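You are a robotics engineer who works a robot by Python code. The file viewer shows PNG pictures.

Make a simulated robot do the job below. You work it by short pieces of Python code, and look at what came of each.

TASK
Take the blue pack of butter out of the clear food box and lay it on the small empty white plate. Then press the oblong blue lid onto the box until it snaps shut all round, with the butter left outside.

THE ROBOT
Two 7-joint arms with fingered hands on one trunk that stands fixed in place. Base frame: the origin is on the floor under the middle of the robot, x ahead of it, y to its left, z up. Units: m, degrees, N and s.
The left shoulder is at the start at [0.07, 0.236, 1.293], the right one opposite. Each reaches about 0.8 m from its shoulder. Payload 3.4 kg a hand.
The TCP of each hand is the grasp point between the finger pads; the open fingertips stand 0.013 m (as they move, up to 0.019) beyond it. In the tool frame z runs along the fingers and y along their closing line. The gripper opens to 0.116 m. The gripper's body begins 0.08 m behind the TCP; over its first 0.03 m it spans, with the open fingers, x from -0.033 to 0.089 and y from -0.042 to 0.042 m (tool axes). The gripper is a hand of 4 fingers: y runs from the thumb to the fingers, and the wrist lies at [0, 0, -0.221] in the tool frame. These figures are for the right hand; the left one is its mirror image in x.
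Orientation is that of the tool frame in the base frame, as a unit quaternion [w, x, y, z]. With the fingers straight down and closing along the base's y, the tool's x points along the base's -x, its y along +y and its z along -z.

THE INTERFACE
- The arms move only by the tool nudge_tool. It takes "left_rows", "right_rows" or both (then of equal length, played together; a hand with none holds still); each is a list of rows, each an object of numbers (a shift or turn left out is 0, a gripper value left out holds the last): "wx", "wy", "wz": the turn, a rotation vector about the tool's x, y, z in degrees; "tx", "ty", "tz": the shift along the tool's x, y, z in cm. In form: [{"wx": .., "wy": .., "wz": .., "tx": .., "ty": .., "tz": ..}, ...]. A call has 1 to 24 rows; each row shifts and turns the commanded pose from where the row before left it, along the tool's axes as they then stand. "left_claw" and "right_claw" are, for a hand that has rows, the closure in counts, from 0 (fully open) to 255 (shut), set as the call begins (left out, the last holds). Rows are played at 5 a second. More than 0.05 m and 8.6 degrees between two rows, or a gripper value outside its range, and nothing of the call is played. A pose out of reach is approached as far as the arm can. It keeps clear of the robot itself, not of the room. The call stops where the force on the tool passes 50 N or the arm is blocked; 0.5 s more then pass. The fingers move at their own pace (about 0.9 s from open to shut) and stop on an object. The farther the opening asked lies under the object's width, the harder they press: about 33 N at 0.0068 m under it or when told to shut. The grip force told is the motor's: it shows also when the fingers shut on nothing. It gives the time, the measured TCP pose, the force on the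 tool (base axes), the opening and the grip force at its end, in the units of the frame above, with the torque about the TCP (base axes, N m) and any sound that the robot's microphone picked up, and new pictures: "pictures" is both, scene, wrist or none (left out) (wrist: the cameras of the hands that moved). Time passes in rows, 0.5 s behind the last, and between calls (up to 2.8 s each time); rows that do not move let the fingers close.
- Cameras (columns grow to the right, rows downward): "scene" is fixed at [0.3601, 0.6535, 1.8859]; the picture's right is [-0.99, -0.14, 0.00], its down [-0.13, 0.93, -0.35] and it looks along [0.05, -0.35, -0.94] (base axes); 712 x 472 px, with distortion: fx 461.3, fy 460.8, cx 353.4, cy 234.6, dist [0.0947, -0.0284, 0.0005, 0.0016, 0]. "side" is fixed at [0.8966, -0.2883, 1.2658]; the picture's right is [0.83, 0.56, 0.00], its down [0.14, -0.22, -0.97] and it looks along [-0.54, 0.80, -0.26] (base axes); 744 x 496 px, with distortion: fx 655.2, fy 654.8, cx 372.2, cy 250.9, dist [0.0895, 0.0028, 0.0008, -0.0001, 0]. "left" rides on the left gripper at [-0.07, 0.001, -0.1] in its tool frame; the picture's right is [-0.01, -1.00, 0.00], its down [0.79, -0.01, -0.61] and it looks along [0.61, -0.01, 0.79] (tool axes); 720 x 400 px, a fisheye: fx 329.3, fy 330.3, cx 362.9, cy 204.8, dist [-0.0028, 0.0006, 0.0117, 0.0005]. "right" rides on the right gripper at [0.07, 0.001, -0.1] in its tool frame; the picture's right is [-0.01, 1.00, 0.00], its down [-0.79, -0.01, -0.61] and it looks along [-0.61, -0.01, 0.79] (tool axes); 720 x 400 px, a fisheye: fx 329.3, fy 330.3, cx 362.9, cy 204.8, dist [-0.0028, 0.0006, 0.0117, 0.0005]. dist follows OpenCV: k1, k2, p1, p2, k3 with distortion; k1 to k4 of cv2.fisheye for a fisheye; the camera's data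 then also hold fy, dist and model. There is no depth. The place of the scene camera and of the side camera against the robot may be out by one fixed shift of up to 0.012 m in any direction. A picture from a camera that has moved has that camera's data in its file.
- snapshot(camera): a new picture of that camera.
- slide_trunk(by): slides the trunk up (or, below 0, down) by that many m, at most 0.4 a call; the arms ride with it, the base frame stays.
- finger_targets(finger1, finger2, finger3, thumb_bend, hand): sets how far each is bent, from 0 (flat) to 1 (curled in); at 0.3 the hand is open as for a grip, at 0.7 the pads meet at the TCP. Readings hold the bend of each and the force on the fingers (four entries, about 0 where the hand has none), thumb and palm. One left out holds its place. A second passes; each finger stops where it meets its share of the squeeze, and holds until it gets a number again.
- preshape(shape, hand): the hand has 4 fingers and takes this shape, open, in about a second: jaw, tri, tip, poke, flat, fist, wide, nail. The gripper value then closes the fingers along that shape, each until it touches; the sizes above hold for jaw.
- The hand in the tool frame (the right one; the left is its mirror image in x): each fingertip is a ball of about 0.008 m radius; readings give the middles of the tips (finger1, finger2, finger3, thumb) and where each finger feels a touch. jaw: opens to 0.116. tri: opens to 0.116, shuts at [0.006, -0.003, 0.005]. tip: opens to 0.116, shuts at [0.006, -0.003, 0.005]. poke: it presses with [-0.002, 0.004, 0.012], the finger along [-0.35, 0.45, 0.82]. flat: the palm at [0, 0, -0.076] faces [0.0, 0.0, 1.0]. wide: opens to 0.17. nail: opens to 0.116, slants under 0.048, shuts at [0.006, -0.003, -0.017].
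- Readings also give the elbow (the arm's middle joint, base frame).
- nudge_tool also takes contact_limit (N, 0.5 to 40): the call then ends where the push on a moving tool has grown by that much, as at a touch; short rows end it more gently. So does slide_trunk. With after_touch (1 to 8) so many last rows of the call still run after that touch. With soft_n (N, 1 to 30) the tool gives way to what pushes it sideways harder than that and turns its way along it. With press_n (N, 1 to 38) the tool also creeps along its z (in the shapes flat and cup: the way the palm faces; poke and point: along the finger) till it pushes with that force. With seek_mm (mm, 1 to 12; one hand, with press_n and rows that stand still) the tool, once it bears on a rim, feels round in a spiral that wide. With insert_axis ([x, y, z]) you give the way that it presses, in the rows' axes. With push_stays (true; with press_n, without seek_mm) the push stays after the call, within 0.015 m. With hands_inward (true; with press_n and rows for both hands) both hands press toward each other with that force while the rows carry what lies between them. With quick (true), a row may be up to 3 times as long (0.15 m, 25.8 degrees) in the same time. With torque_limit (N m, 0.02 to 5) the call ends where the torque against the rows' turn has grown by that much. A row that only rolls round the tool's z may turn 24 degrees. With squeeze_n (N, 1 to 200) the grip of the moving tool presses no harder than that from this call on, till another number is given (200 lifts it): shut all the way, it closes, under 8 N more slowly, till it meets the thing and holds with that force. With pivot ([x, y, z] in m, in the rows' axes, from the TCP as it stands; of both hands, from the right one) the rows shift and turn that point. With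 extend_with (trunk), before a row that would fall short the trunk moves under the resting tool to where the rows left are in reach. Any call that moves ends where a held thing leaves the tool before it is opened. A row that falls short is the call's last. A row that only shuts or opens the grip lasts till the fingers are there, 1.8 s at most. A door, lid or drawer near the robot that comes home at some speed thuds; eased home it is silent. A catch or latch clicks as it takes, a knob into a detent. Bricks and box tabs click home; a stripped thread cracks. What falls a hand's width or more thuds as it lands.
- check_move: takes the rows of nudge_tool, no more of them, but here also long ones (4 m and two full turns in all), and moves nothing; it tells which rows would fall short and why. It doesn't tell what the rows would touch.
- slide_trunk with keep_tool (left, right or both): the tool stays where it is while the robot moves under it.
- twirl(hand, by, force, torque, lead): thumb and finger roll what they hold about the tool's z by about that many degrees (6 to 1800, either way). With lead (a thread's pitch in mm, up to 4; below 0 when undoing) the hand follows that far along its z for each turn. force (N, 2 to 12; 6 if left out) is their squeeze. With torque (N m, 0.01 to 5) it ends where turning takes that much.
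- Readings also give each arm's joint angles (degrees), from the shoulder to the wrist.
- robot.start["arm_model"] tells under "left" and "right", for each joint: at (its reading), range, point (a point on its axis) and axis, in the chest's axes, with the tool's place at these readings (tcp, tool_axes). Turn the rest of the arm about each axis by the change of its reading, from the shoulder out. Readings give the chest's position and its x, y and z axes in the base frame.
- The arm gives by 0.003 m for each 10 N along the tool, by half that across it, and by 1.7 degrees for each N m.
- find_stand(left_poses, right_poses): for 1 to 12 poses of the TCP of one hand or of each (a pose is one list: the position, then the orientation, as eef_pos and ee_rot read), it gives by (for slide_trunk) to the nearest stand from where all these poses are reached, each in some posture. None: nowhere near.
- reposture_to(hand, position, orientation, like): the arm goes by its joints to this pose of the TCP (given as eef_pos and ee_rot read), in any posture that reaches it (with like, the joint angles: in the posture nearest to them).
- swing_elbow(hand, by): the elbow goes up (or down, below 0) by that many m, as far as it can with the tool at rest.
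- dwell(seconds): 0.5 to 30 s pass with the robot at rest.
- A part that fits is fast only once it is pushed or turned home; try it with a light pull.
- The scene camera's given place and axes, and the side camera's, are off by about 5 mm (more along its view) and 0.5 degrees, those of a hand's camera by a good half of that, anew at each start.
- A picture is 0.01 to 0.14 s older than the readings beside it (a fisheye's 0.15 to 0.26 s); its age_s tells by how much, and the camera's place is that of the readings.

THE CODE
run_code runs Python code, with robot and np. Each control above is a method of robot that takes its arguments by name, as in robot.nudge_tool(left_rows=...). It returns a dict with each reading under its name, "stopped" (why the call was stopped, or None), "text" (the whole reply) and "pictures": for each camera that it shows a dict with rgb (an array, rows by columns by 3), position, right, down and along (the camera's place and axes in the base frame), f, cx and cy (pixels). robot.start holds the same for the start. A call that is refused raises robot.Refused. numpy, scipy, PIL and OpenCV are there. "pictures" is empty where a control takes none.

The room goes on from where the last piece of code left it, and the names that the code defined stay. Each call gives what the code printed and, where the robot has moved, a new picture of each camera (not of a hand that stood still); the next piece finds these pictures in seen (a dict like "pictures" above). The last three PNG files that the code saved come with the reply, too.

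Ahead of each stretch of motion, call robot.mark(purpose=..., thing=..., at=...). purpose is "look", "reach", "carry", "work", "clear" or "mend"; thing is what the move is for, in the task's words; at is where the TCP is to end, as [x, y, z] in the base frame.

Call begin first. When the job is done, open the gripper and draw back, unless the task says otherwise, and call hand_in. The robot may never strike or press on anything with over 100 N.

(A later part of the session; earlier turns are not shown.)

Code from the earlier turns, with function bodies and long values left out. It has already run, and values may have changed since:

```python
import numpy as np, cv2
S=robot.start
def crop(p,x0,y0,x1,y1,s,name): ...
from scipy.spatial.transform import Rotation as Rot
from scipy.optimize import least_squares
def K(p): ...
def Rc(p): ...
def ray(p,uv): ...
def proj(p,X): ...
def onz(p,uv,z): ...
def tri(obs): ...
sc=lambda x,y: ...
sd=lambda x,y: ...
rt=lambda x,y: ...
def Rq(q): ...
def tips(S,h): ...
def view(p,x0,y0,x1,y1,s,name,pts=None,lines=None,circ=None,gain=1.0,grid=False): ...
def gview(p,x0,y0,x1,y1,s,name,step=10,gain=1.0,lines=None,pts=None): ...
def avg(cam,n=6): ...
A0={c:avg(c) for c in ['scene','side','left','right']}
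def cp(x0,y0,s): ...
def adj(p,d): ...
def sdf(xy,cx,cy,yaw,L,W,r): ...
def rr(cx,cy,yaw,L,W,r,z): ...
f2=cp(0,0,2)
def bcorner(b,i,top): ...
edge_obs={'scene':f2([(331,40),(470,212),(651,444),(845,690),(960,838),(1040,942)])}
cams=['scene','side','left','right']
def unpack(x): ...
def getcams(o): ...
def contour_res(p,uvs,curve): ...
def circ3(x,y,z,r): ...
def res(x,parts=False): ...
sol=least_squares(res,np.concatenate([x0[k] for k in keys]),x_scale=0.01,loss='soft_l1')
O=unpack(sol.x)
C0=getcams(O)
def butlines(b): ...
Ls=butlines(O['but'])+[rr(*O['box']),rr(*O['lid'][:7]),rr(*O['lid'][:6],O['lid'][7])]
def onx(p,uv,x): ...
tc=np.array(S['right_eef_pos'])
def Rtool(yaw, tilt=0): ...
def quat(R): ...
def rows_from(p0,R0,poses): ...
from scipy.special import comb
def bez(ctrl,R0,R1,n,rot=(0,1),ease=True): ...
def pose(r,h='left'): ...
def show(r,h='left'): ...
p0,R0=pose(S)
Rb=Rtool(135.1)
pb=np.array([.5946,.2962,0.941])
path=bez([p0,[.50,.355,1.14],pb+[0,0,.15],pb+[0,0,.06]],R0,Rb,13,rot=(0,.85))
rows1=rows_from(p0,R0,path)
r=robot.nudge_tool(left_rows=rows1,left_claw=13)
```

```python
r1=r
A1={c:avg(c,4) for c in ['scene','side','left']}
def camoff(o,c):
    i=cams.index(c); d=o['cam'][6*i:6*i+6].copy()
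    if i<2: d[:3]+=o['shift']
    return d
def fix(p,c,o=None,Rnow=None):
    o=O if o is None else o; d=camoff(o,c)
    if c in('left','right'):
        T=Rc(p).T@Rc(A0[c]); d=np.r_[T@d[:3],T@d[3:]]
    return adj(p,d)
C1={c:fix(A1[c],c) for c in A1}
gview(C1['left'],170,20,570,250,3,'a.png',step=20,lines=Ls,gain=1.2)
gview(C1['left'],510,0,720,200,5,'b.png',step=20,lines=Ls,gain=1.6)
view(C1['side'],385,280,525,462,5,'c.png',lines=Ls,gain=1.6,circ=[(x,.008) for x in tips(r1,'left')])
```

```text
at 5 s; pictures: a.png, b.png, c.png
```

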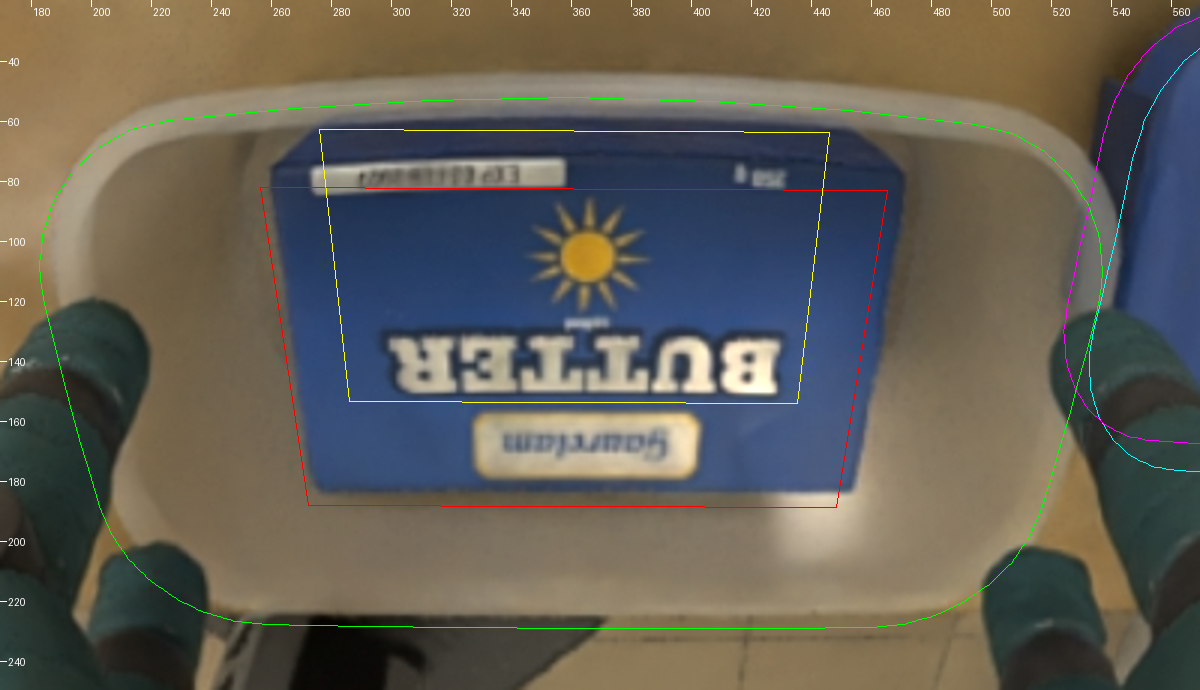

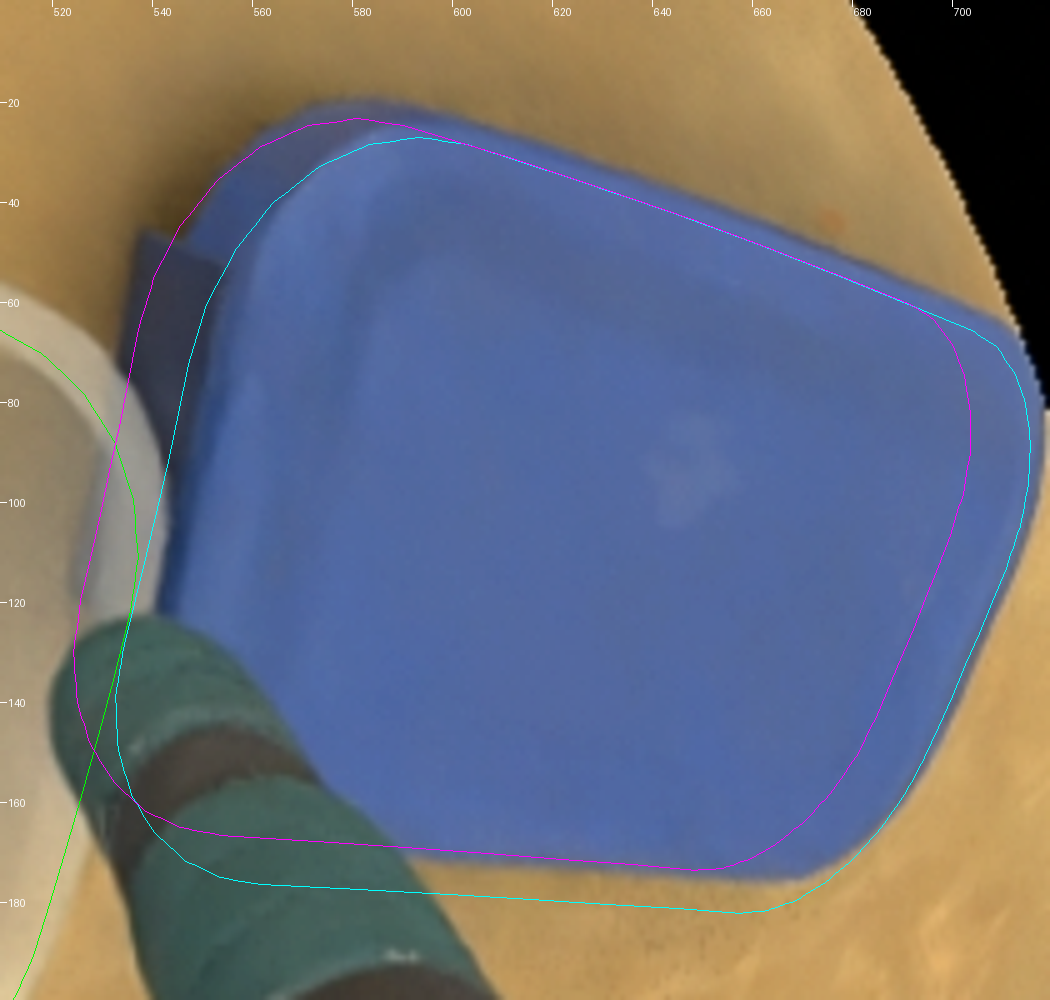

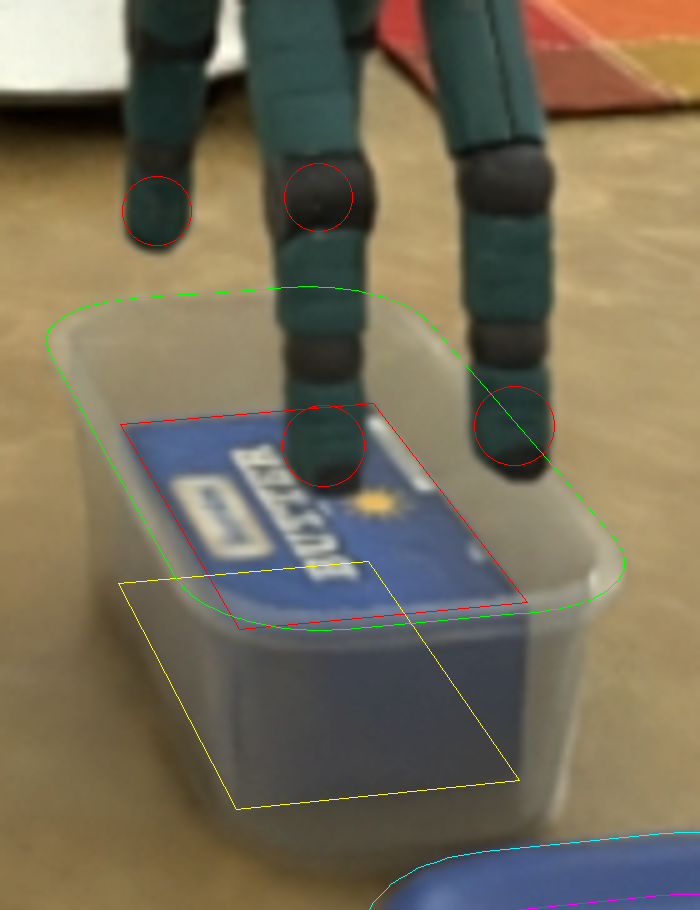

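```python
a_l=cp(170,20,3); b_l=cp(510,0,5)
but_obs1=[(4,1,a_l((272,163))),(1,1,a_l((906,172))),(2,1,a_l((854,492))),(3,1,a_l((313,492)))]
box_obs1=a_l([(56,265),(70,190),(110,138),(180,103),(350,82),(580,73),(800,84),(1000,104),(1070,140),(1110,195),(1122,255),(1050,490),(900,611),(600,613),(300,613),(105,480)])
lid_top1=b_l([(420,857),(600,872),(790,882),(870,848),(935,750),(1000,600),(1040,470),(1030,365),(1000,320),(850,255)])
lid_bot1=b_l([(195,225),(240,155),(300,108),(370,98),(450,112)])
tip1=(tips(r1,'left')[[1,2,3]],cp(385,280,5)([(156,213),(323,449),(511,434)]))
def tipmid(p,r):
    uv=proj(p,tips(r,'left')); return np.array([(uv[0,0]+uv[3,0])/2,(uv[1,0]+uv[2,0])/2])
def res2(x,parts=False):
    R=res(x,True); o=unpack(x); L=fix(A1['left'],'left',o); l=o['lid']
    R['but1']=np.concatenate([proj(L,bcorner(o['but'],i,t))[0]-uv for i,t,uv in but_obs1])/1.0
    R['box1']=contour_res(L,box_obs1,rr(*o['box']))/1.0
    R['lid1']=np.r_[contour_res(L,lid_top1,rr(*l[:6],l[6])),contour_res(L,lid_bot1,rr(*l[:6],l[7]))]/1.5
    R['tip1']=(proj(fix(A1['side'],'side',o),tip1[0])-tip1[1]).ravel()/1.0
    R['sym']=(tipmid(L,r1)-[369.5,367.7])/1.0
    return R if parts else np.concatenate(list(R.values()))
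sol=least_squares(res2,sol.x,x_scale=0.01,loss='soft_l1')
O=unpack(sol.x); C0=getcams(O)
cov=np.linalg.inv(sol.jac.T@sol.jac); sd_=unpack(np.sqrt(np.diag(cov)))
for k in O: print(k,O[k],'\n  +-',sd_[k])
for k,v in res2(sol.x,True).items():
    if k in('prior','but1','box1','lid1','tip1','sym','tips'): print(k,np.round(v,1))
Ls=butlines(O['but'])+[rr(*O['box']),rr(*O['lid'][:7]),rr(*O['lid'][:6],O['lid'][7])]
C1={c:fix(A1[c],c) for c in A1}
view(C1['left'],100,0,720,280,2,'a.png',lines=Ls,gain=1.3,circ=[(x,.008) for x in tips(r1,'left')])
inner=onz(C1['left'],a_l([(91,240),(1082,240),(580,108)]),O['box'][6]); 
ub=np.array([np.cos(O['box'][2]),np.sin(O['box'][2]),0]); vb=np.array([-ub[1],ub[0],0])
print('inner',(inner-np.r_[O['box'][:2],0])@np.c_[ub,vb])
```

```text
cam [-0.0005 -0.0019  0.0089  0.0078 -0.0002  0.0085 -0.0008  0.0025 -0.0021
  0.0036  0.0014  0.0064 -0.002   0.0034 -0.0029 -0.0033 -0.0013 -0.0028
  0.0006 -0.0005 -0.001  -0.009  -0.001  -0.0025] 
  +- [0.003  0.0034 0.0048 0.0025 0.0022 0.002  0.0029 0.0032 0.0041 0.0014
 0.0016 0.0019 0.0009 0.0006 0.0008 0.0027 0.0034 0.0033 0.0014 0.0016
 0.0015 0.0034 0.0026 0.003 ]
shift [-0.0032  0.0008  0.0055] 
  +- [0.003  0.0032 0.0042]
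but [0.595  0.2974 2.3553 0.0981 0.0603 0.9528 0.913 ] 
  +- [0.0005 0.0006 0.0049 0.0006 0.0005 0.0008 0.0011]
box [0.595  0.2972 2.3618 0.1637 0.0909 0.0276 0.9687] 
  +- [0.0005 0.0006 0.0052 0.001  0.0006 0.0011 0.0007]
lid [0.7441 0.1761 2.356  0.1737 0.0997 0.0322 0.9336 0.9198] 
  +- [0.0009 0.0009 0.0088 0.0026 0.0012 0.0025 0.0011 0.0018]
plate [0.3058 0.6377 0.9297 0.0999] 
  +- [0.001  0.001  0.001  0.0004]
floor [ 0.3591 -0.3128  0.7882  0.333 ] 
  +- [0.0031 0.0042 0.0021 0.0007]
prior [-0.1 -0.5  2.2  1.1 -0.   1.2 -0.2  0.6 -0.5  0.5  0.2  0.9 -1.   1.7
 -1.4 -0.8 -0.3 -0.7  0.3 -0.3 -0.5 -2.3 -0.3 -0.6 -0.5  0.1  0.9]
tips [-0.   0.9 -0.   0.6 -0.2  1.   0.   1.   0.   0.1 -0.  -0.1 -0.1  0.1
  0.1 -0.  -0.  -0.9 -0.1 -0.7  0.   0.   0.3  0.1]
but1 [ 0.   0.9  0.  -0.2 -0.2  0.2  1.4 -0.5]
box1 [-0.5 -0.7 -0.9 -0.6  0.4  0.6 -0.3  0.1  0.   0.5  0.6 -3.5  0.3 -0.4
 -0.1  0.8]
lid1 [-0.9 -0.5 -0.4  1.2  0.3  0.2 -0.1 -0.3  0.1 -0.1 -0.8 -0.3  0.6 -0.3
  0.1]
tip1 [-0.4  0.  -0.7 -0.2 -0.1 -1.2]
sym [-0.6  0.9]
inner [[ 0.074  -0.0261]
 [-0.0736 -0.0263]
 [ 0.0016 -0.0408]]
at 5 s; pictures: a.png
```

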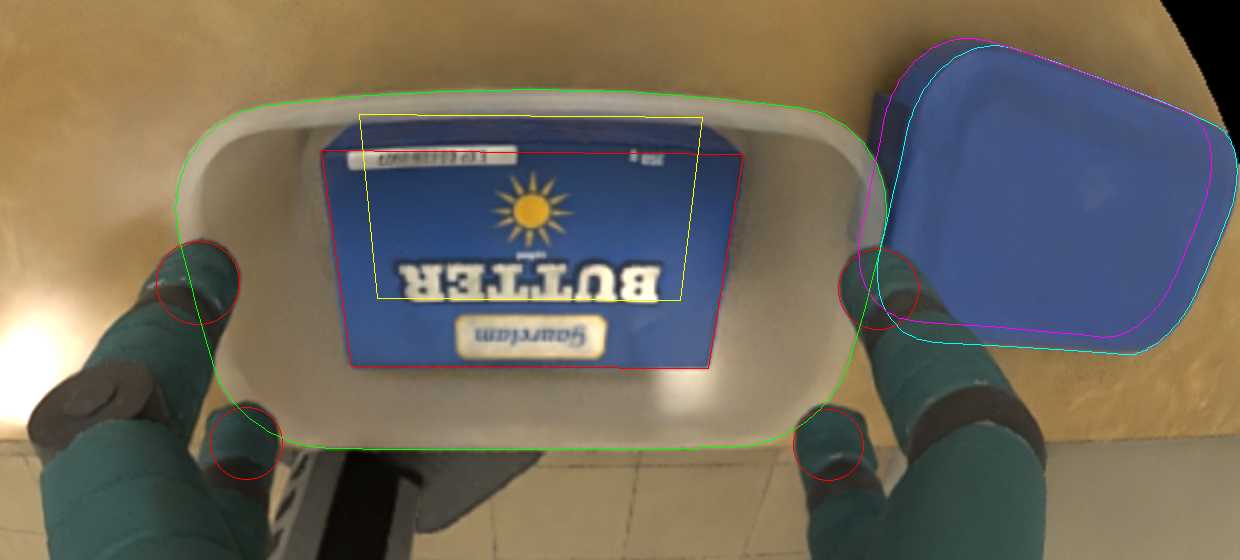

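```python
pb=np.array([.5950,.2973,0.9405]); Rb=Rtool(135.05)
p,R=pose(r)
path=[(pb+[0,0,h],Rb) for h in [.052,.039,.026,.014,.005,0]]
robot.mark(purpose='reach',thing='blue pack of butter',at=[float(v) for v in pb])
r=robot.nudge_tool(left_rows=rows_from(p,R,path),left_claw=21,contact_limit=6)
show(r)
```

```text
stopped stopped in row 6 (left hand): the force on the tool changed by as much as was asked; the commanded pose now lies on the row's line, as far along as the tool got t 8.4
pos [0.5947 0.2975 0.9511] yaw 135.03 z [-0.0023  0.0055 -1.    ]
ft_force [0.9, 0.3, -3.1]
ft_torque [-0.02, 0.03, 0.03]
finger_gap 0.1069
grasp_force 0.0
bend [0.36, 0.35, 0.35, 0.33]
finger forces [4.8, 4.8, 4.7, 0.0, 4.9, 0.0]
fingertips [[-0.0187, 0.0578, 0.0067], [0.0198, 0.0574, 0.0064], [0.0185, -0.0585, 0.0051], [-0.0178, -0.0587, 0.0062]]
joint angles [70.5, 34.8, -77.3, 55.3, -104.3, 81.9, -25.2]
elbow [0.2995, 0.3679, 1.2255]
{"left joints allow a turn about the tool's z of": [140.0, -200.0], 'trunk travel left (down, up)': [-0.806, 0.134], 'chest position': [0.0059, 0.0027, 1.2987], 'stopped in row 6 (left hand)': "the force on the tool changed by as much as was asked; the commanded pose now lies on the row's line, as far along as the tool got"}
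at 8 s; pictures: scene, left, side
```

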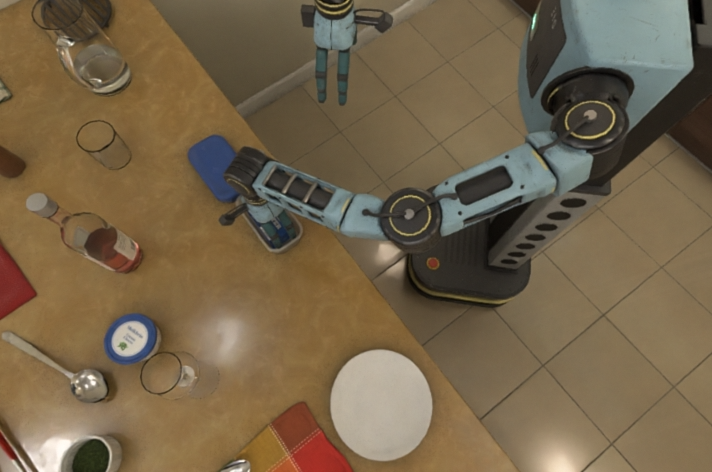

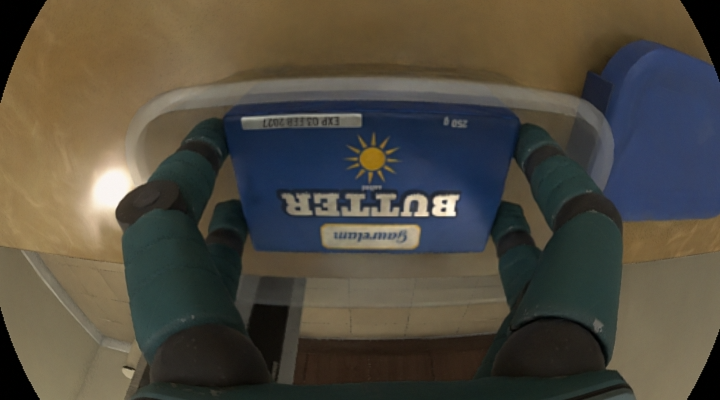

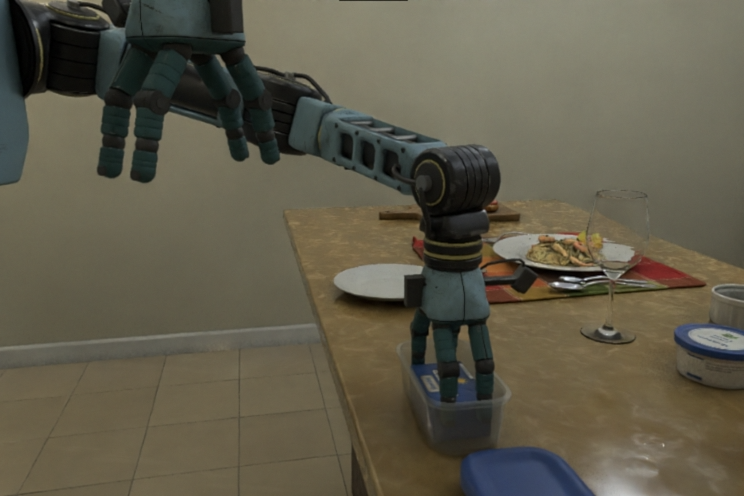

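```python
print(r['text'])
print([k for k in r if k.startswith('left')])
A2={c:avg(c,4) for c in ['side','left']}
C2={c:fix(A2[c],c) for c in A2}
view(C2['left'],100,30,660,320,2,'a.png',lines=Ls,gain=1.5,circ=[(x,.008) for x in tips(r,'left')])
view(C2['side'],385,300,525,462,6,'b.png',lines=Ls[2:3],gain=2.0,circ=[(x,.008) for x in tips(r,'left')])
```

```text
time: 8.4
left_eef_pos: [0.5947, 0.2975, 0.9511]
left_ee_rot: [0.0, -0.383, 0.924, 0.003]
left_ft_force: [0.9, 0.3, -3.1]
left_ft_torque: [-0.02, 0.03, 0.03]
left_finger_gap: 0.1069
left_grasp_force: 0.0
left_shape: jaw
left_bend: [0.36, 0.35, 0.35, 0.33]
left_finger forces: [4.8, 4.8, 4.7, 0.0, 4.9, 0.0]
left_fingertips: [[-0.0187, 0.0578, 0.0067], [0.0198, 0.0574, 0.0064], [0.0185, -0.0585, 0.0051], [-0.0178, -0.0587, 0.0062]]
left_touch: [[-0.0226, 0.0633, 0.0106], [0.0232, 0.0641, 0.0111], [0.0234, -0.0649, 0.0107], [-0.0224, -0.0662, 0.0122]]
left_joint angles: [70.5, 34.8, -77.3, 55.3, -104.3, 81.9, -25.2]
left_elbow: [0.2995, 0.3679, 1.2255]
right_eef_pos: [0.4693, 0.0809, 1.208]
right_ee_rot: [-0.001, -0.001, 1.0, -0.001]
right_ft_force: [-0.2, -0.1, 1.1]
right_ft_torque: [0.03, 0.02, -0.01]
right_finger_gap: 0.1156
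right_grasp_force: 0.0
right_shape: jaw
right_bend: [0.3, 0.3, 0.3, 0.3]
right_finger forces: [0.1, 0.1, 0.0, 0.0, 0.0, 0.0]
right_fingertips: [[0.0187, 0.0662, 0.0051], [-0.0183, 0.0665, 0.0051], [-0.0189, -0.0661, 0.0053], [0.0192, -0.0658, 0.0053]]
right_joint angles: [93.6, -6.9, -67.8, 63.1, 82.9, -111.0, -20.6]
right_elbow: [0.3382, -0.1757, 1.3251]
left joints allow a turn about the tool's z of: [140.0, -200.0]
trunk travel left (down, up): [-0.806, 0.134]
chest position: [0.0059, 0.0027, 1.2987]
chest axes: [[1.0, 0.0, -0.0041], [0.0, 1.0, -0.0018], [0.0041, 0.0018, 1.0]]
stopped in row 6 (left hand): the force on the tool changed by as much as was asked; the commanded pose now lies on the row's line, as far along as the tool got
['left_eef_pos', 'left_ee_rot', 'left_ft_force', 'left_ft_torque', 'left_finger_gap', 'left_grasp_force', 'left_shape', 'left_bend', 'left_finger forces', 'left_fingertips', 'left_touch', 'left_joint angles', 'left_elbow', "left joints allow a turn about the tool's z of"]
at 8 s; pictures: a.png, b.png
```

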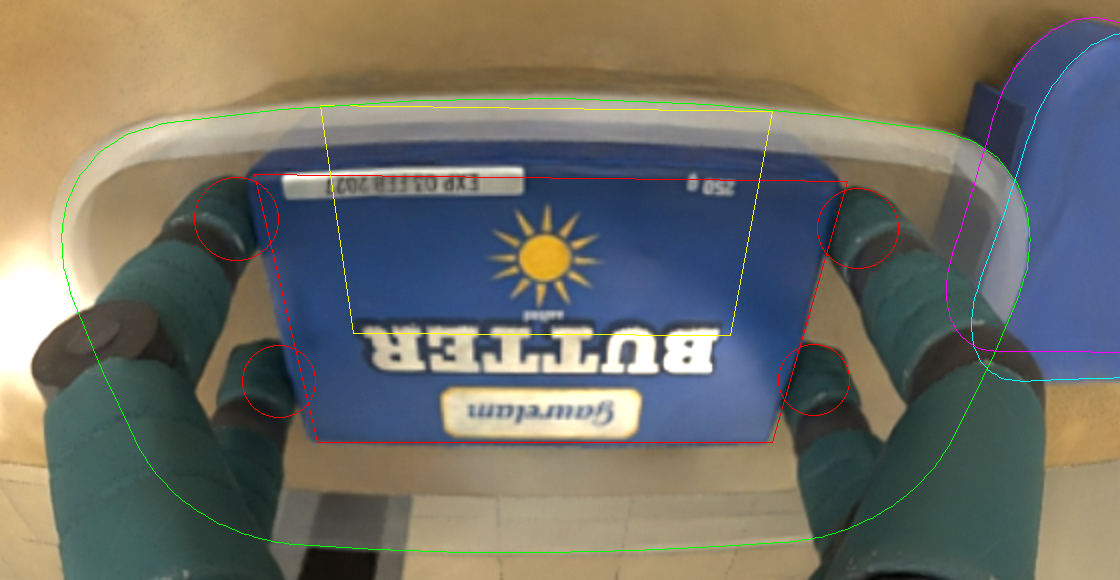

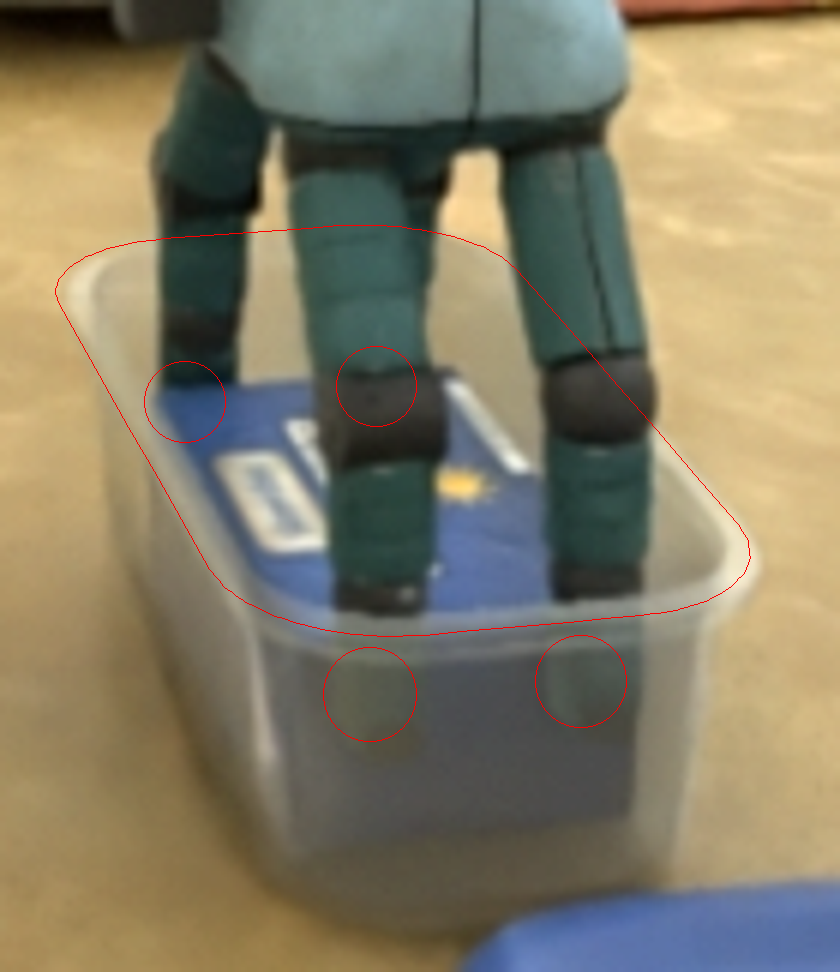

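```python
p,R=pose(r)
tgt=np.array([.5947,.2975,.9500])
robot.mark(purpose='reach',thing='blue pack of butter',at=[float(v) for v in tgt])
r=robot.nudge_tool(left_rows=[dict(tz=0.1),{},{},{}],left_claw=255,squeeze_n=16)
show(r); print(r.get('left_touch'))
```

```text
stopped None t 9.4
pos [0.5946 0.2966 0.9514] yaw 135.03 z [ 0.0003  0.0045 -1.    ]
ft_force [1.9, -0.8, 2.4]
ft_torque [-0.02, -0.04, -0.01]
finger_gap 0.0938
grasp_force 15.7
bend [0.37, 0.37, 0.38, 0.38]
finger forces [14.6, 14.7, 14.1, 0.1, 16.1, 0.1]
fingertips [[-0.0191, 0.0562, 0.0046], [0.0194, 0.0557, 0.0049], [0.0181, -0.055, 0.005], [-0.0188, -0.0547, 0.0043]]
joint angles [70.5, 34.8, -77.3, 55.3, -104.3, 81.9, -25.3]
elbow [0.2995, 0.3679, 1.2255]
{"left joints allow a turn about the tool's z of": [140.0, -200.0], 'trunk travel left (down, up)': [-0.806, 0.134], 'chest position': [0.005, 0.0014, 1.299]}
[[-0.0187, 0.05, 0.0011], [0.0187, 0.0499, 0.0024], [0.0188, -0.0491, 0.0027], [-0.0193, -0.0504, 0.0016]]
at 9 s; pictures: scene, left, side
```

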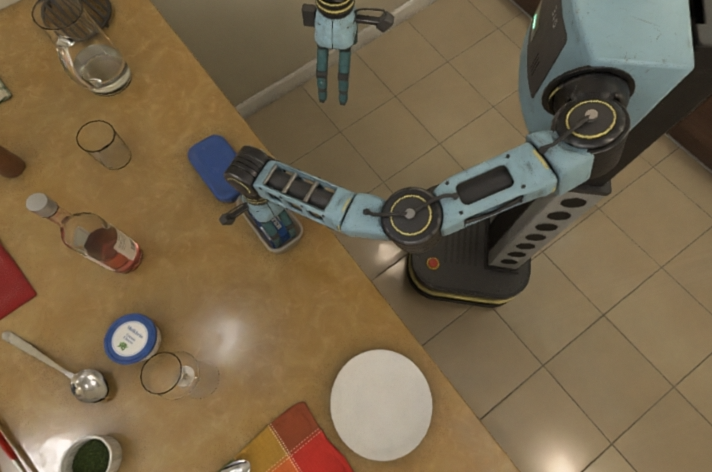

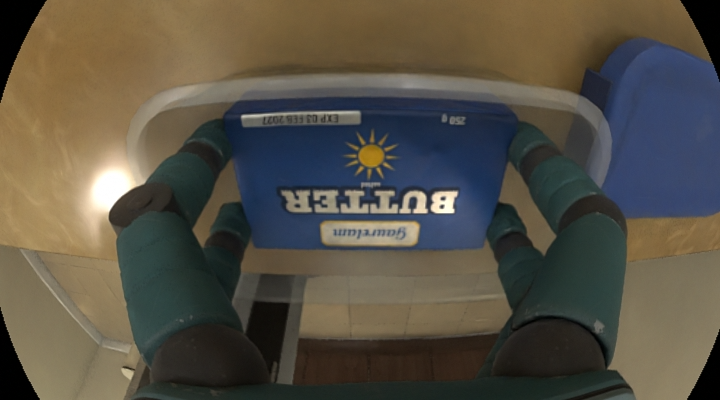

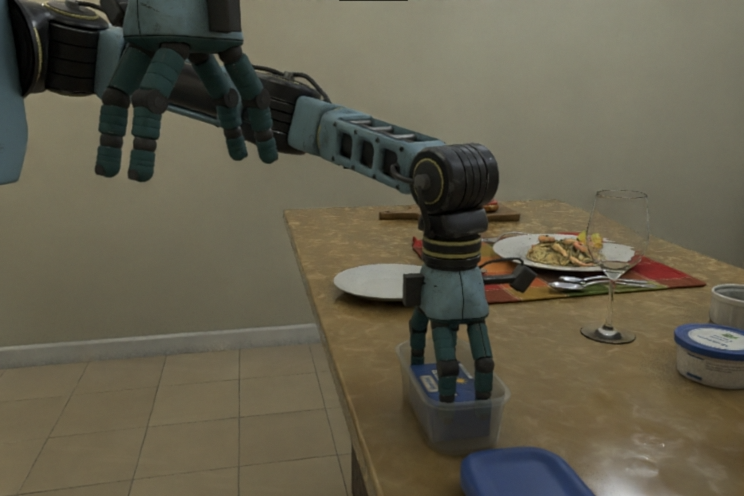

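```python
p,R=pose(r)
robot.mark(purpose='carry',thing='blue pack of butter',at=[0.306,0.638,0.958])
path=[(np.array([p[0],p[1],p[2]+h]),R) for h in [.003,.009,.017,.024]]
r=robot.nudge_tool(left_rows=rows_from(p,R,path))
show(r); print(r.get('left_touch'))
A3={c:avg(c,3) for c in ['side','left']}
C3={c:fix(A3[c],c) for c in A3}
view(C3['left'],100,30,660,320,2,'a.png',lines=Ls[2:3],gain=1.5,circ=[(x,.008) for x in tips(r,'left')])
view(C3['side'],385,300,525,462,6,'b.png',lines=Ls[2:3],gain=2.0,circ=[(x,.008) for x in tips(r,'left')])
```

```text
stopped None t 10.8
pos [0.5937 0.2973 0.9739] yaw 135.03 z [-0.0023  0.0055 -1.    ]
ft_force [0.4, -0.3, -2.7]
ft_torque [-0.02, 0.02, -0.02]
finger_gap 0.0938
grasp_force 16.1
bend [0.37, 0.37, 0.38, 0.38]
finger forces [15.2, 15.4, 14.5, 0.1, 16.0, 0.0]
fingertips [[-0.0191, 0.0562, 0.0046], [0.0194, 0.0557, 0.0049], [0.0181, -0.055, 0.005], [-0.0188, -0.0547, 0.0043]]
joint angles [72.4, 36.5, -76.8, 58.4, -103.8, 84.7, -24.0]
elbow [0.2979, 0.376, 1.2359]
{"left joints allow a turn about the tool's z of": [140.0, -200.0], 'trunk travel left (down, up)': [-0.806, 0.134], 'chest position': [0.0051, 0.0016, 1.2982]}
[[-0.0191, 0.0501, 0.0026], [0.0186, 0.0498, 0.0021], [0.019, -0.0504, 0.002], [-0.0199, -0.0505, 0.003]]
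at 11 s; pictures: scene, left, side, a.png, b.png
```

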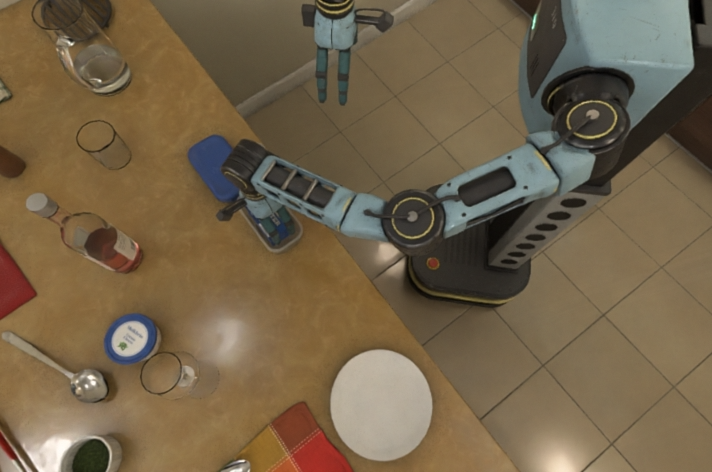

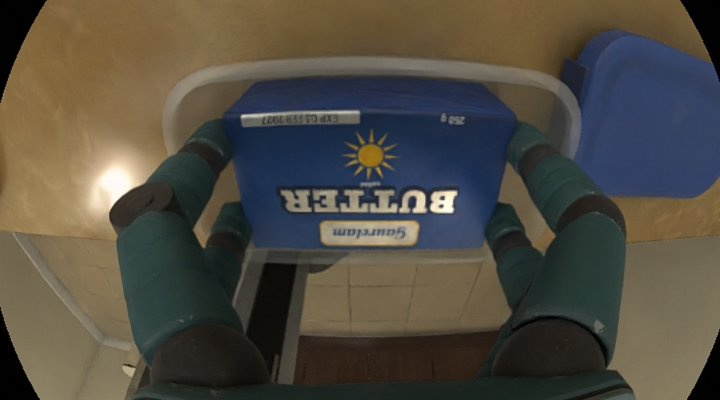

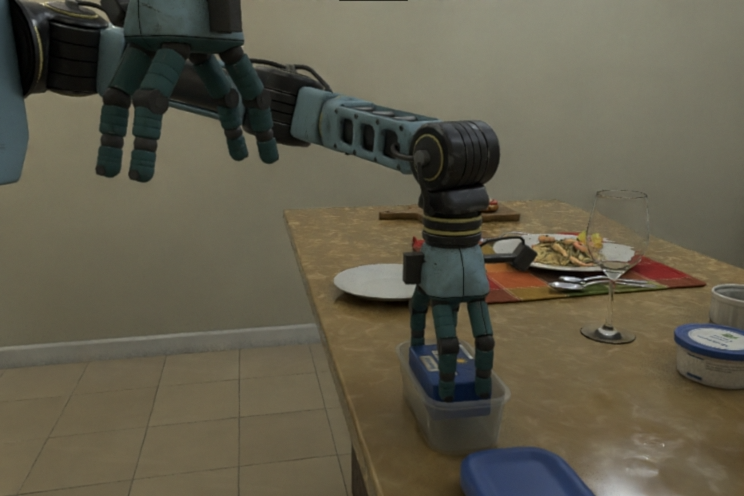

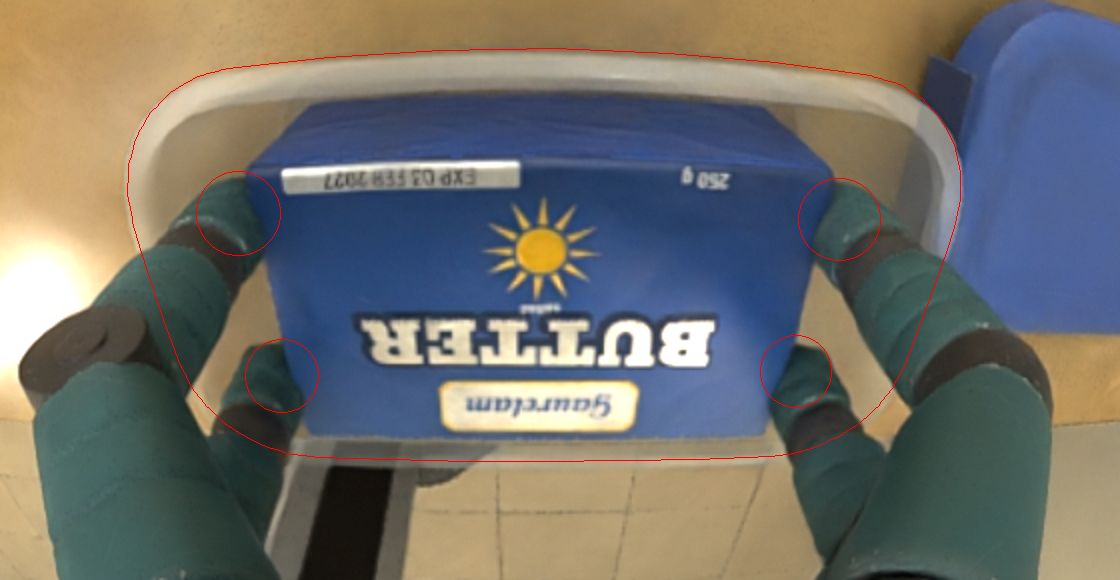

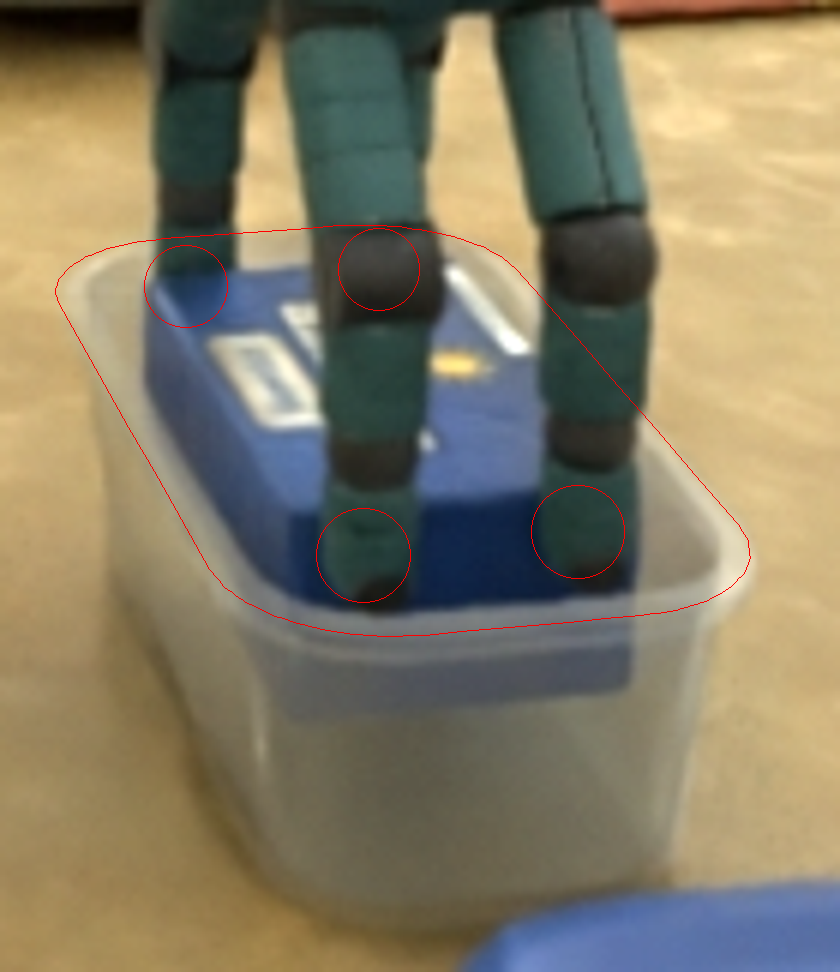

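```python
p,R=pose(r)
pp=np.array([.3058,.6377,.954])
def spline_path(pts,R0,R1,n,rot=(0,1)):
    from scipy.interpolate import PchipInterpolator
    pts=np.array(pts,float); d=np.r_[0,np.cumsum(np.linalg.norm(np.diff(pts,axis=0),axis=1))]
    B=PchipInterpolator(d,pts)(np.linspace(0,d[-1],400))
    s=np.r_[0,np.cumsum(np.linalg.norm(np.diff(B,axis=0),axis=1))]; s/=s[-1]
    w=Rot.from_matrix(R0.T@R1).as_rotvec(); out=[]
    for k in range(1,n+1):
        u=k/n; e=0.75*(3*u*u-2*u**3)+0.25*u
        q=np.array([np.interp(e,s,B[:,j]) for j in range(3)])
        v=np.clip((u-rot[0])/(rot[1]-rot[0]),0,1); v=0.6*(3*v*v-2*v**3)+0.4*v
        out.append((q,R0@Rot.from_rotvec(w*v).as_matrix()))
    return out
dirn=(pp-p); dirn[2]=0; Ld=np.linalg.norm(dirn); dirn/=Ld
P_=lambda s,z:np.r_[(p+dirn*s)[:2],z]
path=spline_path([p,P_(.003,1.012),P_(.035,1.04),P_(.14,1.05),P_(Ld-.09,1.025),P_(Ld-.015,.992),P_(Ld,.969)],R,Rtool(133),20)
rows=rows_from(p,R,path)
print(np.array([q for q,_ in path]))
chk=robot.check_move(left_rows=rows)['text']; print(chk)
if chk.startswith('every row'):
    robot.mark(purpose='carry',thing='blue pack of butter',at=[float(v) for v in pp])
    r=robot.nudge_tool(left_rows=rows)
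    show(r); print(r.get('left_touch'))
```

```text
[[0.5936 0.2974 0.9832]
 [0.593  0.2981 0.9976]
 [0.5908 0.3007 1.0164]
 [0.5806 0.3128 1.033 ]
 [0.5646 0.3317 1.042 ]
 [0.5457 0.3541 1.0463]
 [0.5252 0.3783 1.049 ]
 [0.5035 0.404  1.05  ]
 [0.481  0.4306 1.0492]
 [0.4582 0.4575 1.0469]
 [0.4355 0.4844 1.0433]
 [0.4132 0.5107 1.0387]
 [0.3917 0.5361 1.0332]
 [0.3715 0.56   1.0274]
 [0.3529 0.582  1.0207]
 [0.3367 0.6012 1.0117]
 [0.3234 0.6169 1.001 ]
 [0.3137 0.6283 0.9892]
 [0.3085 0.6345 0.9773]
 [0.3058 0.6377 0.969 ]]
every row is in reach
left fingertips at the last pose, as now bent (base frame): [[0.28, 0.69, 0.964], [0.253, 0.663, 0.964], [0.329, 0.583, 0.964], [0.356, 0.609, 0.964]]
stopped None t 15.3
pos [0.3046 0.6369 0.9683] yaw 133.54 z [ 0.0022 -0.0056 -1.    ]
ft_force [0.3, 0.3, -3.0]
ft_torque [-0.02, 0.0, 0.01]
finger_gap 0.0935
grasp_force 16.3
bend [0.37, 0.37, 0.38, 0.38]
finger forces [15.0, 15.2, 14.3, 0.1, 15.8, 0.0]
fingertips [[-0.0191, 0.0562, 0.0046], [0.0194, 0.0557, 0.0049], [0.0181, -0.055, 0.005], [-0.0188, -0.0547, 0.0043]]
joint angles [56.9, 101.0, -83.5, 82.3, -79.6, 64.9, -67.3]
elbow [0.0525, 0.5102, 1.317]
{"left joints allow a turn about the tool's z of": [100.0, -240.0], 'trunk travel left (down, up)': [-0.806, 0.134], 'chest position': [0.0032, 0.004, 1.2991]}
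[[-0.0192, 0.0497, 0.0019], [0.0193, 0.0502, 0.0021], [0.0195, -0.0489, 0.0024], [-0.0185, -0.0507, 0.0017]]
at 15 s; pictures: scene, left, side
```

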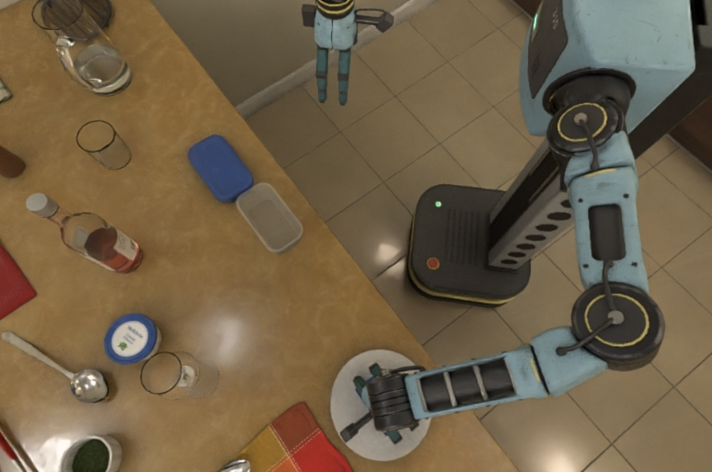

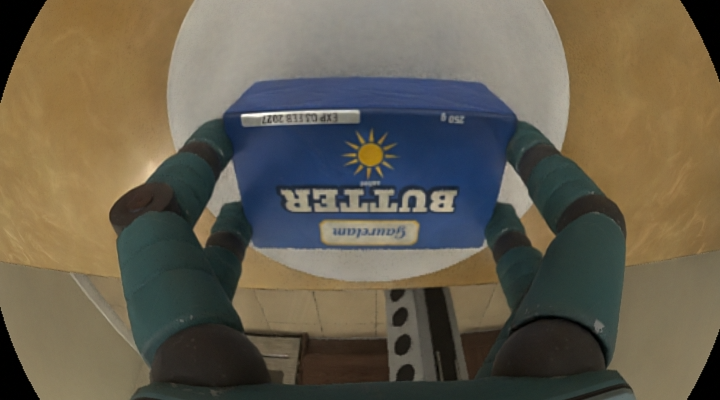

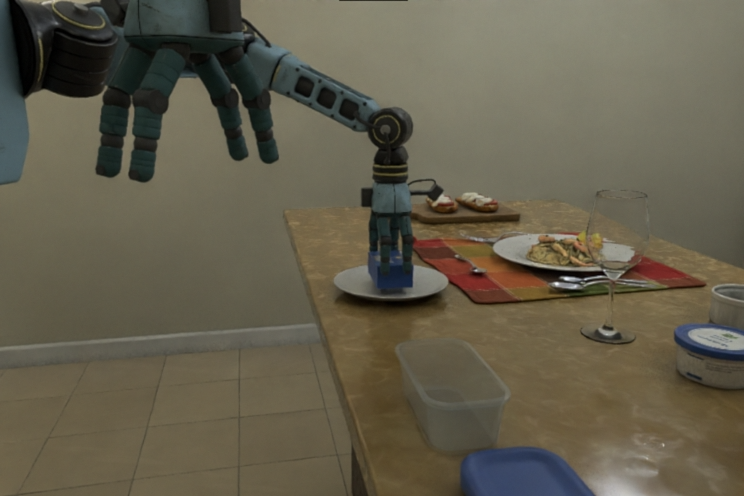

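```python
robot.mark(purpose='carry',thing='blue pack of butter',at=[float(v) for v in pp])
r=robot.nudge_tool(left_rows=[dict(tz=v) for v in [.4,.4,.3,.2,.2,.2,.2,.2,.2]],contact_limit=3.5)
show(r); print(r.get('left_touch'))
B0={c:avg(c,6) for c in ['side','scene']}
CB={c:fix(B0[c],c) for c in B0}
view(CB['side'],320,220,470,320,6,'a.png',gain=1.6)
```

```text
stopped stopped in row 7 (left hand): the force on the tool changed by as much as was asked; the commanded pose now lies on the row's line, as far along as the tool got t 17.3
pos [0.3031 0.6356 0.9554] yaw 133.43 z [ 0.  0. -1.]
ft_force [-0.6, 0.4, -2.6]
ft_torque [0.04, 0.02, 0.03]
finger_gap 0.0934
grasp_force 15.8
bend [0.37, 0.37, 0.38, 0.38]
finger forces [15.1, 15.3, 14.5, 0.0, 16.0, 0.0]
fingertips [[-0.0191, 0.0562, 0.0046], [0.0194, 0.0557, 0.0049], [0.0181, -0.055, 0.005], [-0.0188, -0.0547, 0.0043]]
joint angles [55.8, 99.7, -84.5, 81.2, -79.3, 62.8, -67.4]
elbow [0.0569, 0.5084, 1.3113]
{"left joints allow a turn about the tool's z of": [100.0, -240.0], 'trunk travel left (down, up)': [-0.806, 0.134], 'chest position': [0.0032, 0.0038, 1.2991], 'stopped in row 7 (left hand)': "the force on the tool changed by as much as was asked; the commanded pose now lies on the row's line, as far along as the tool got"}
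[[-0.0191, 0.0498, 0.002], [0.0187, 0.0502, 0.0022], [0.0178, -0.0504, 0.0019], [-0.0193, -0.05, 0.0015]]
at 17 s; pictures: scene, left, side, a.png
```

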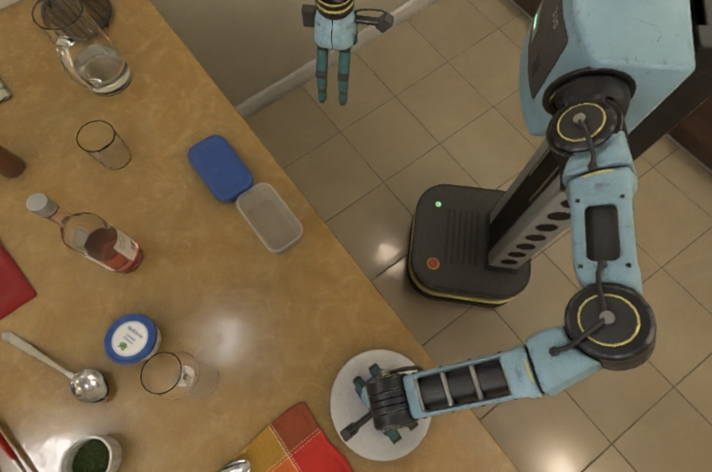

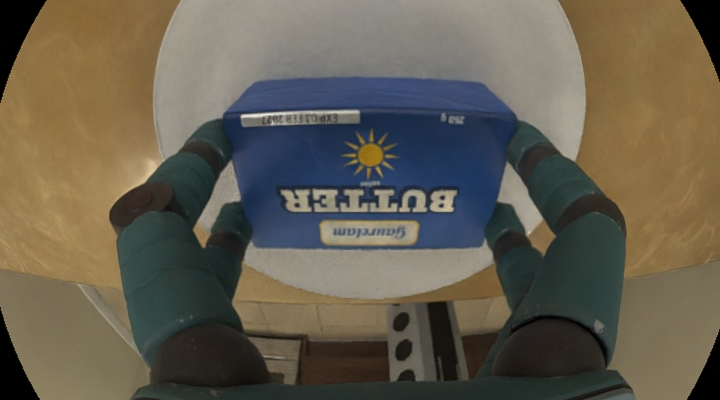

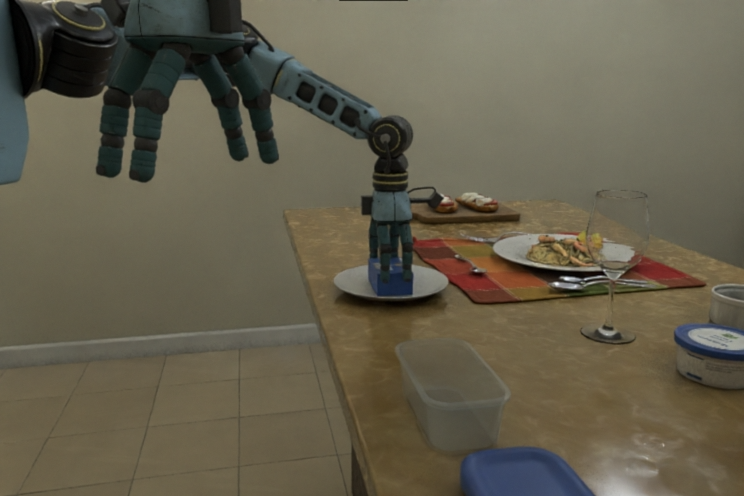

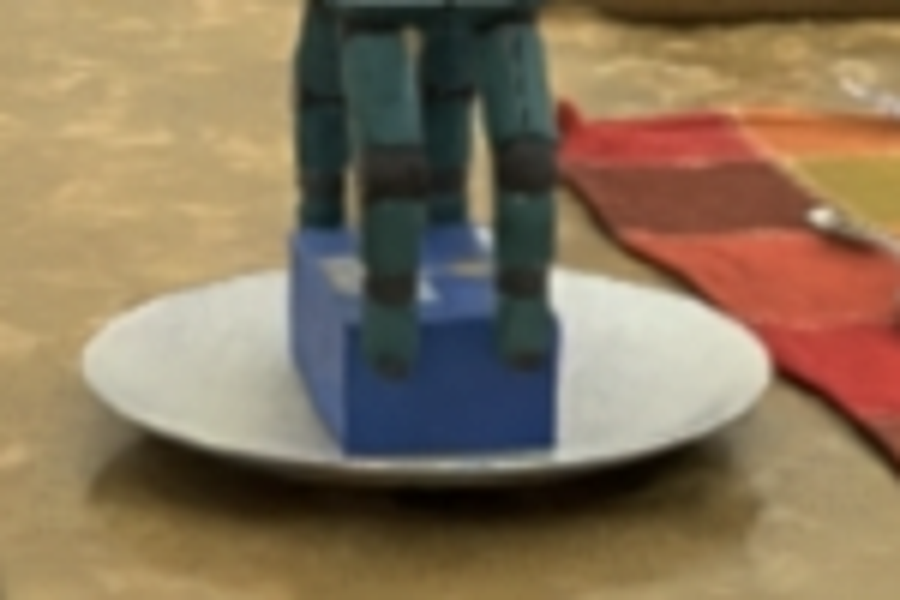

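```python
uL=np.array([.7071,-.7071,0]); vL=np.array([.7071,.7071,0])
TH=44; Rl=Rtool(45,TH); PIN=np.array([.019,0,.005])
lidc=np.r_[O['lid'][:2],0.9225]
pg=lidc-0.003*uL-Rl@PIN
print(pg,np.linalg.norm((pg-Rl[:,2]*.221)[:2]-[.0715,.236]))
p,R=pose(r)
pre=pg+[0,0,.035+.165]
rel=[(p+[0,0,-.001],R),(p+[0,0,-.001],R)]
path=spline_path([p+[0,0,-.001],p+[0.002,-.002,.03],p+[.04,-.042,.085],np.array([.50,.43,1.11]),np.array([.66,.262,1.137]),pre],R,Rl,22,rot=(.14,.92))
rows=rows_from(p,R,rel+path)
print(max(np.linalg.norm([w['tx'],w['ty'],w['tz']]) for w in rows),max(np.linalg.norm([w['wx'],w['wy'],w['wz']]) for w in rows))
print(np.array([np.r_[q,np.linalg.norm(q-Q[:,2]*.221-[.0715,.236,1.299])] for q,Q in path]))
print(robot.check_move(left_rows=rows)['text'])
```

```text
[0.7492 0.171  0.9393] 0.5707882764560818
4.430677590946065 7.3188842522369875
[[0.3034 0.6353 0.9657 0.4752]
 [0.3048 0.6339 0.9828 0.471 ]
 [0.311  0.6274 1.0034 0.4649]
 [0.3245 0.6132 1.0225 0.455 ]
 [0.3427 0.5941 1.04   0.4441]
 [0.3645 0.5712 1.0559 0.4338]
 [0.3891 0.5456 1.0701 0.4249]
 [0.4159 0.5177 1.0827 0.4183]
 [0.4443 0.4881 1.0936 0.4147]
 [0.4739 0.4573 1.103  0.4145]
 [0.504  0.4258 1.111  0.4179]
 [0.5342 0.3941 1.1181 0.4249]
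 [0.5639 0.3627 1.1245 0.4354]
 [0.5929 0.3321 1.1298 0.449 ]
 [0.6208 0.3028 1.1338 0.4651]
 [0.6473 0.2752 1.1363 0.483 ]
 [0.6718 0.2498 1.1375 0.5017]
 [0.6939 0.2271 1.1383 0.5203]
 [0.7132 0.2075 1.1388 0.5376]
 [0.7291 0.1914 1.1391 0.5525]
 [0.7412 0.1791 1.1393 0.5636]
 [0.7492 0.171  1.1393 0.5708]]
every row is in reach
left fingertips at the last pose, as now bent (base frame): [[0.8, 0.198, 1.15], [0.78, 0.217, 1.124], [0.702, 0.139, 1.124], [0.722, 0.12, 1.15]]
at 17 s; pictures: scene, side
```

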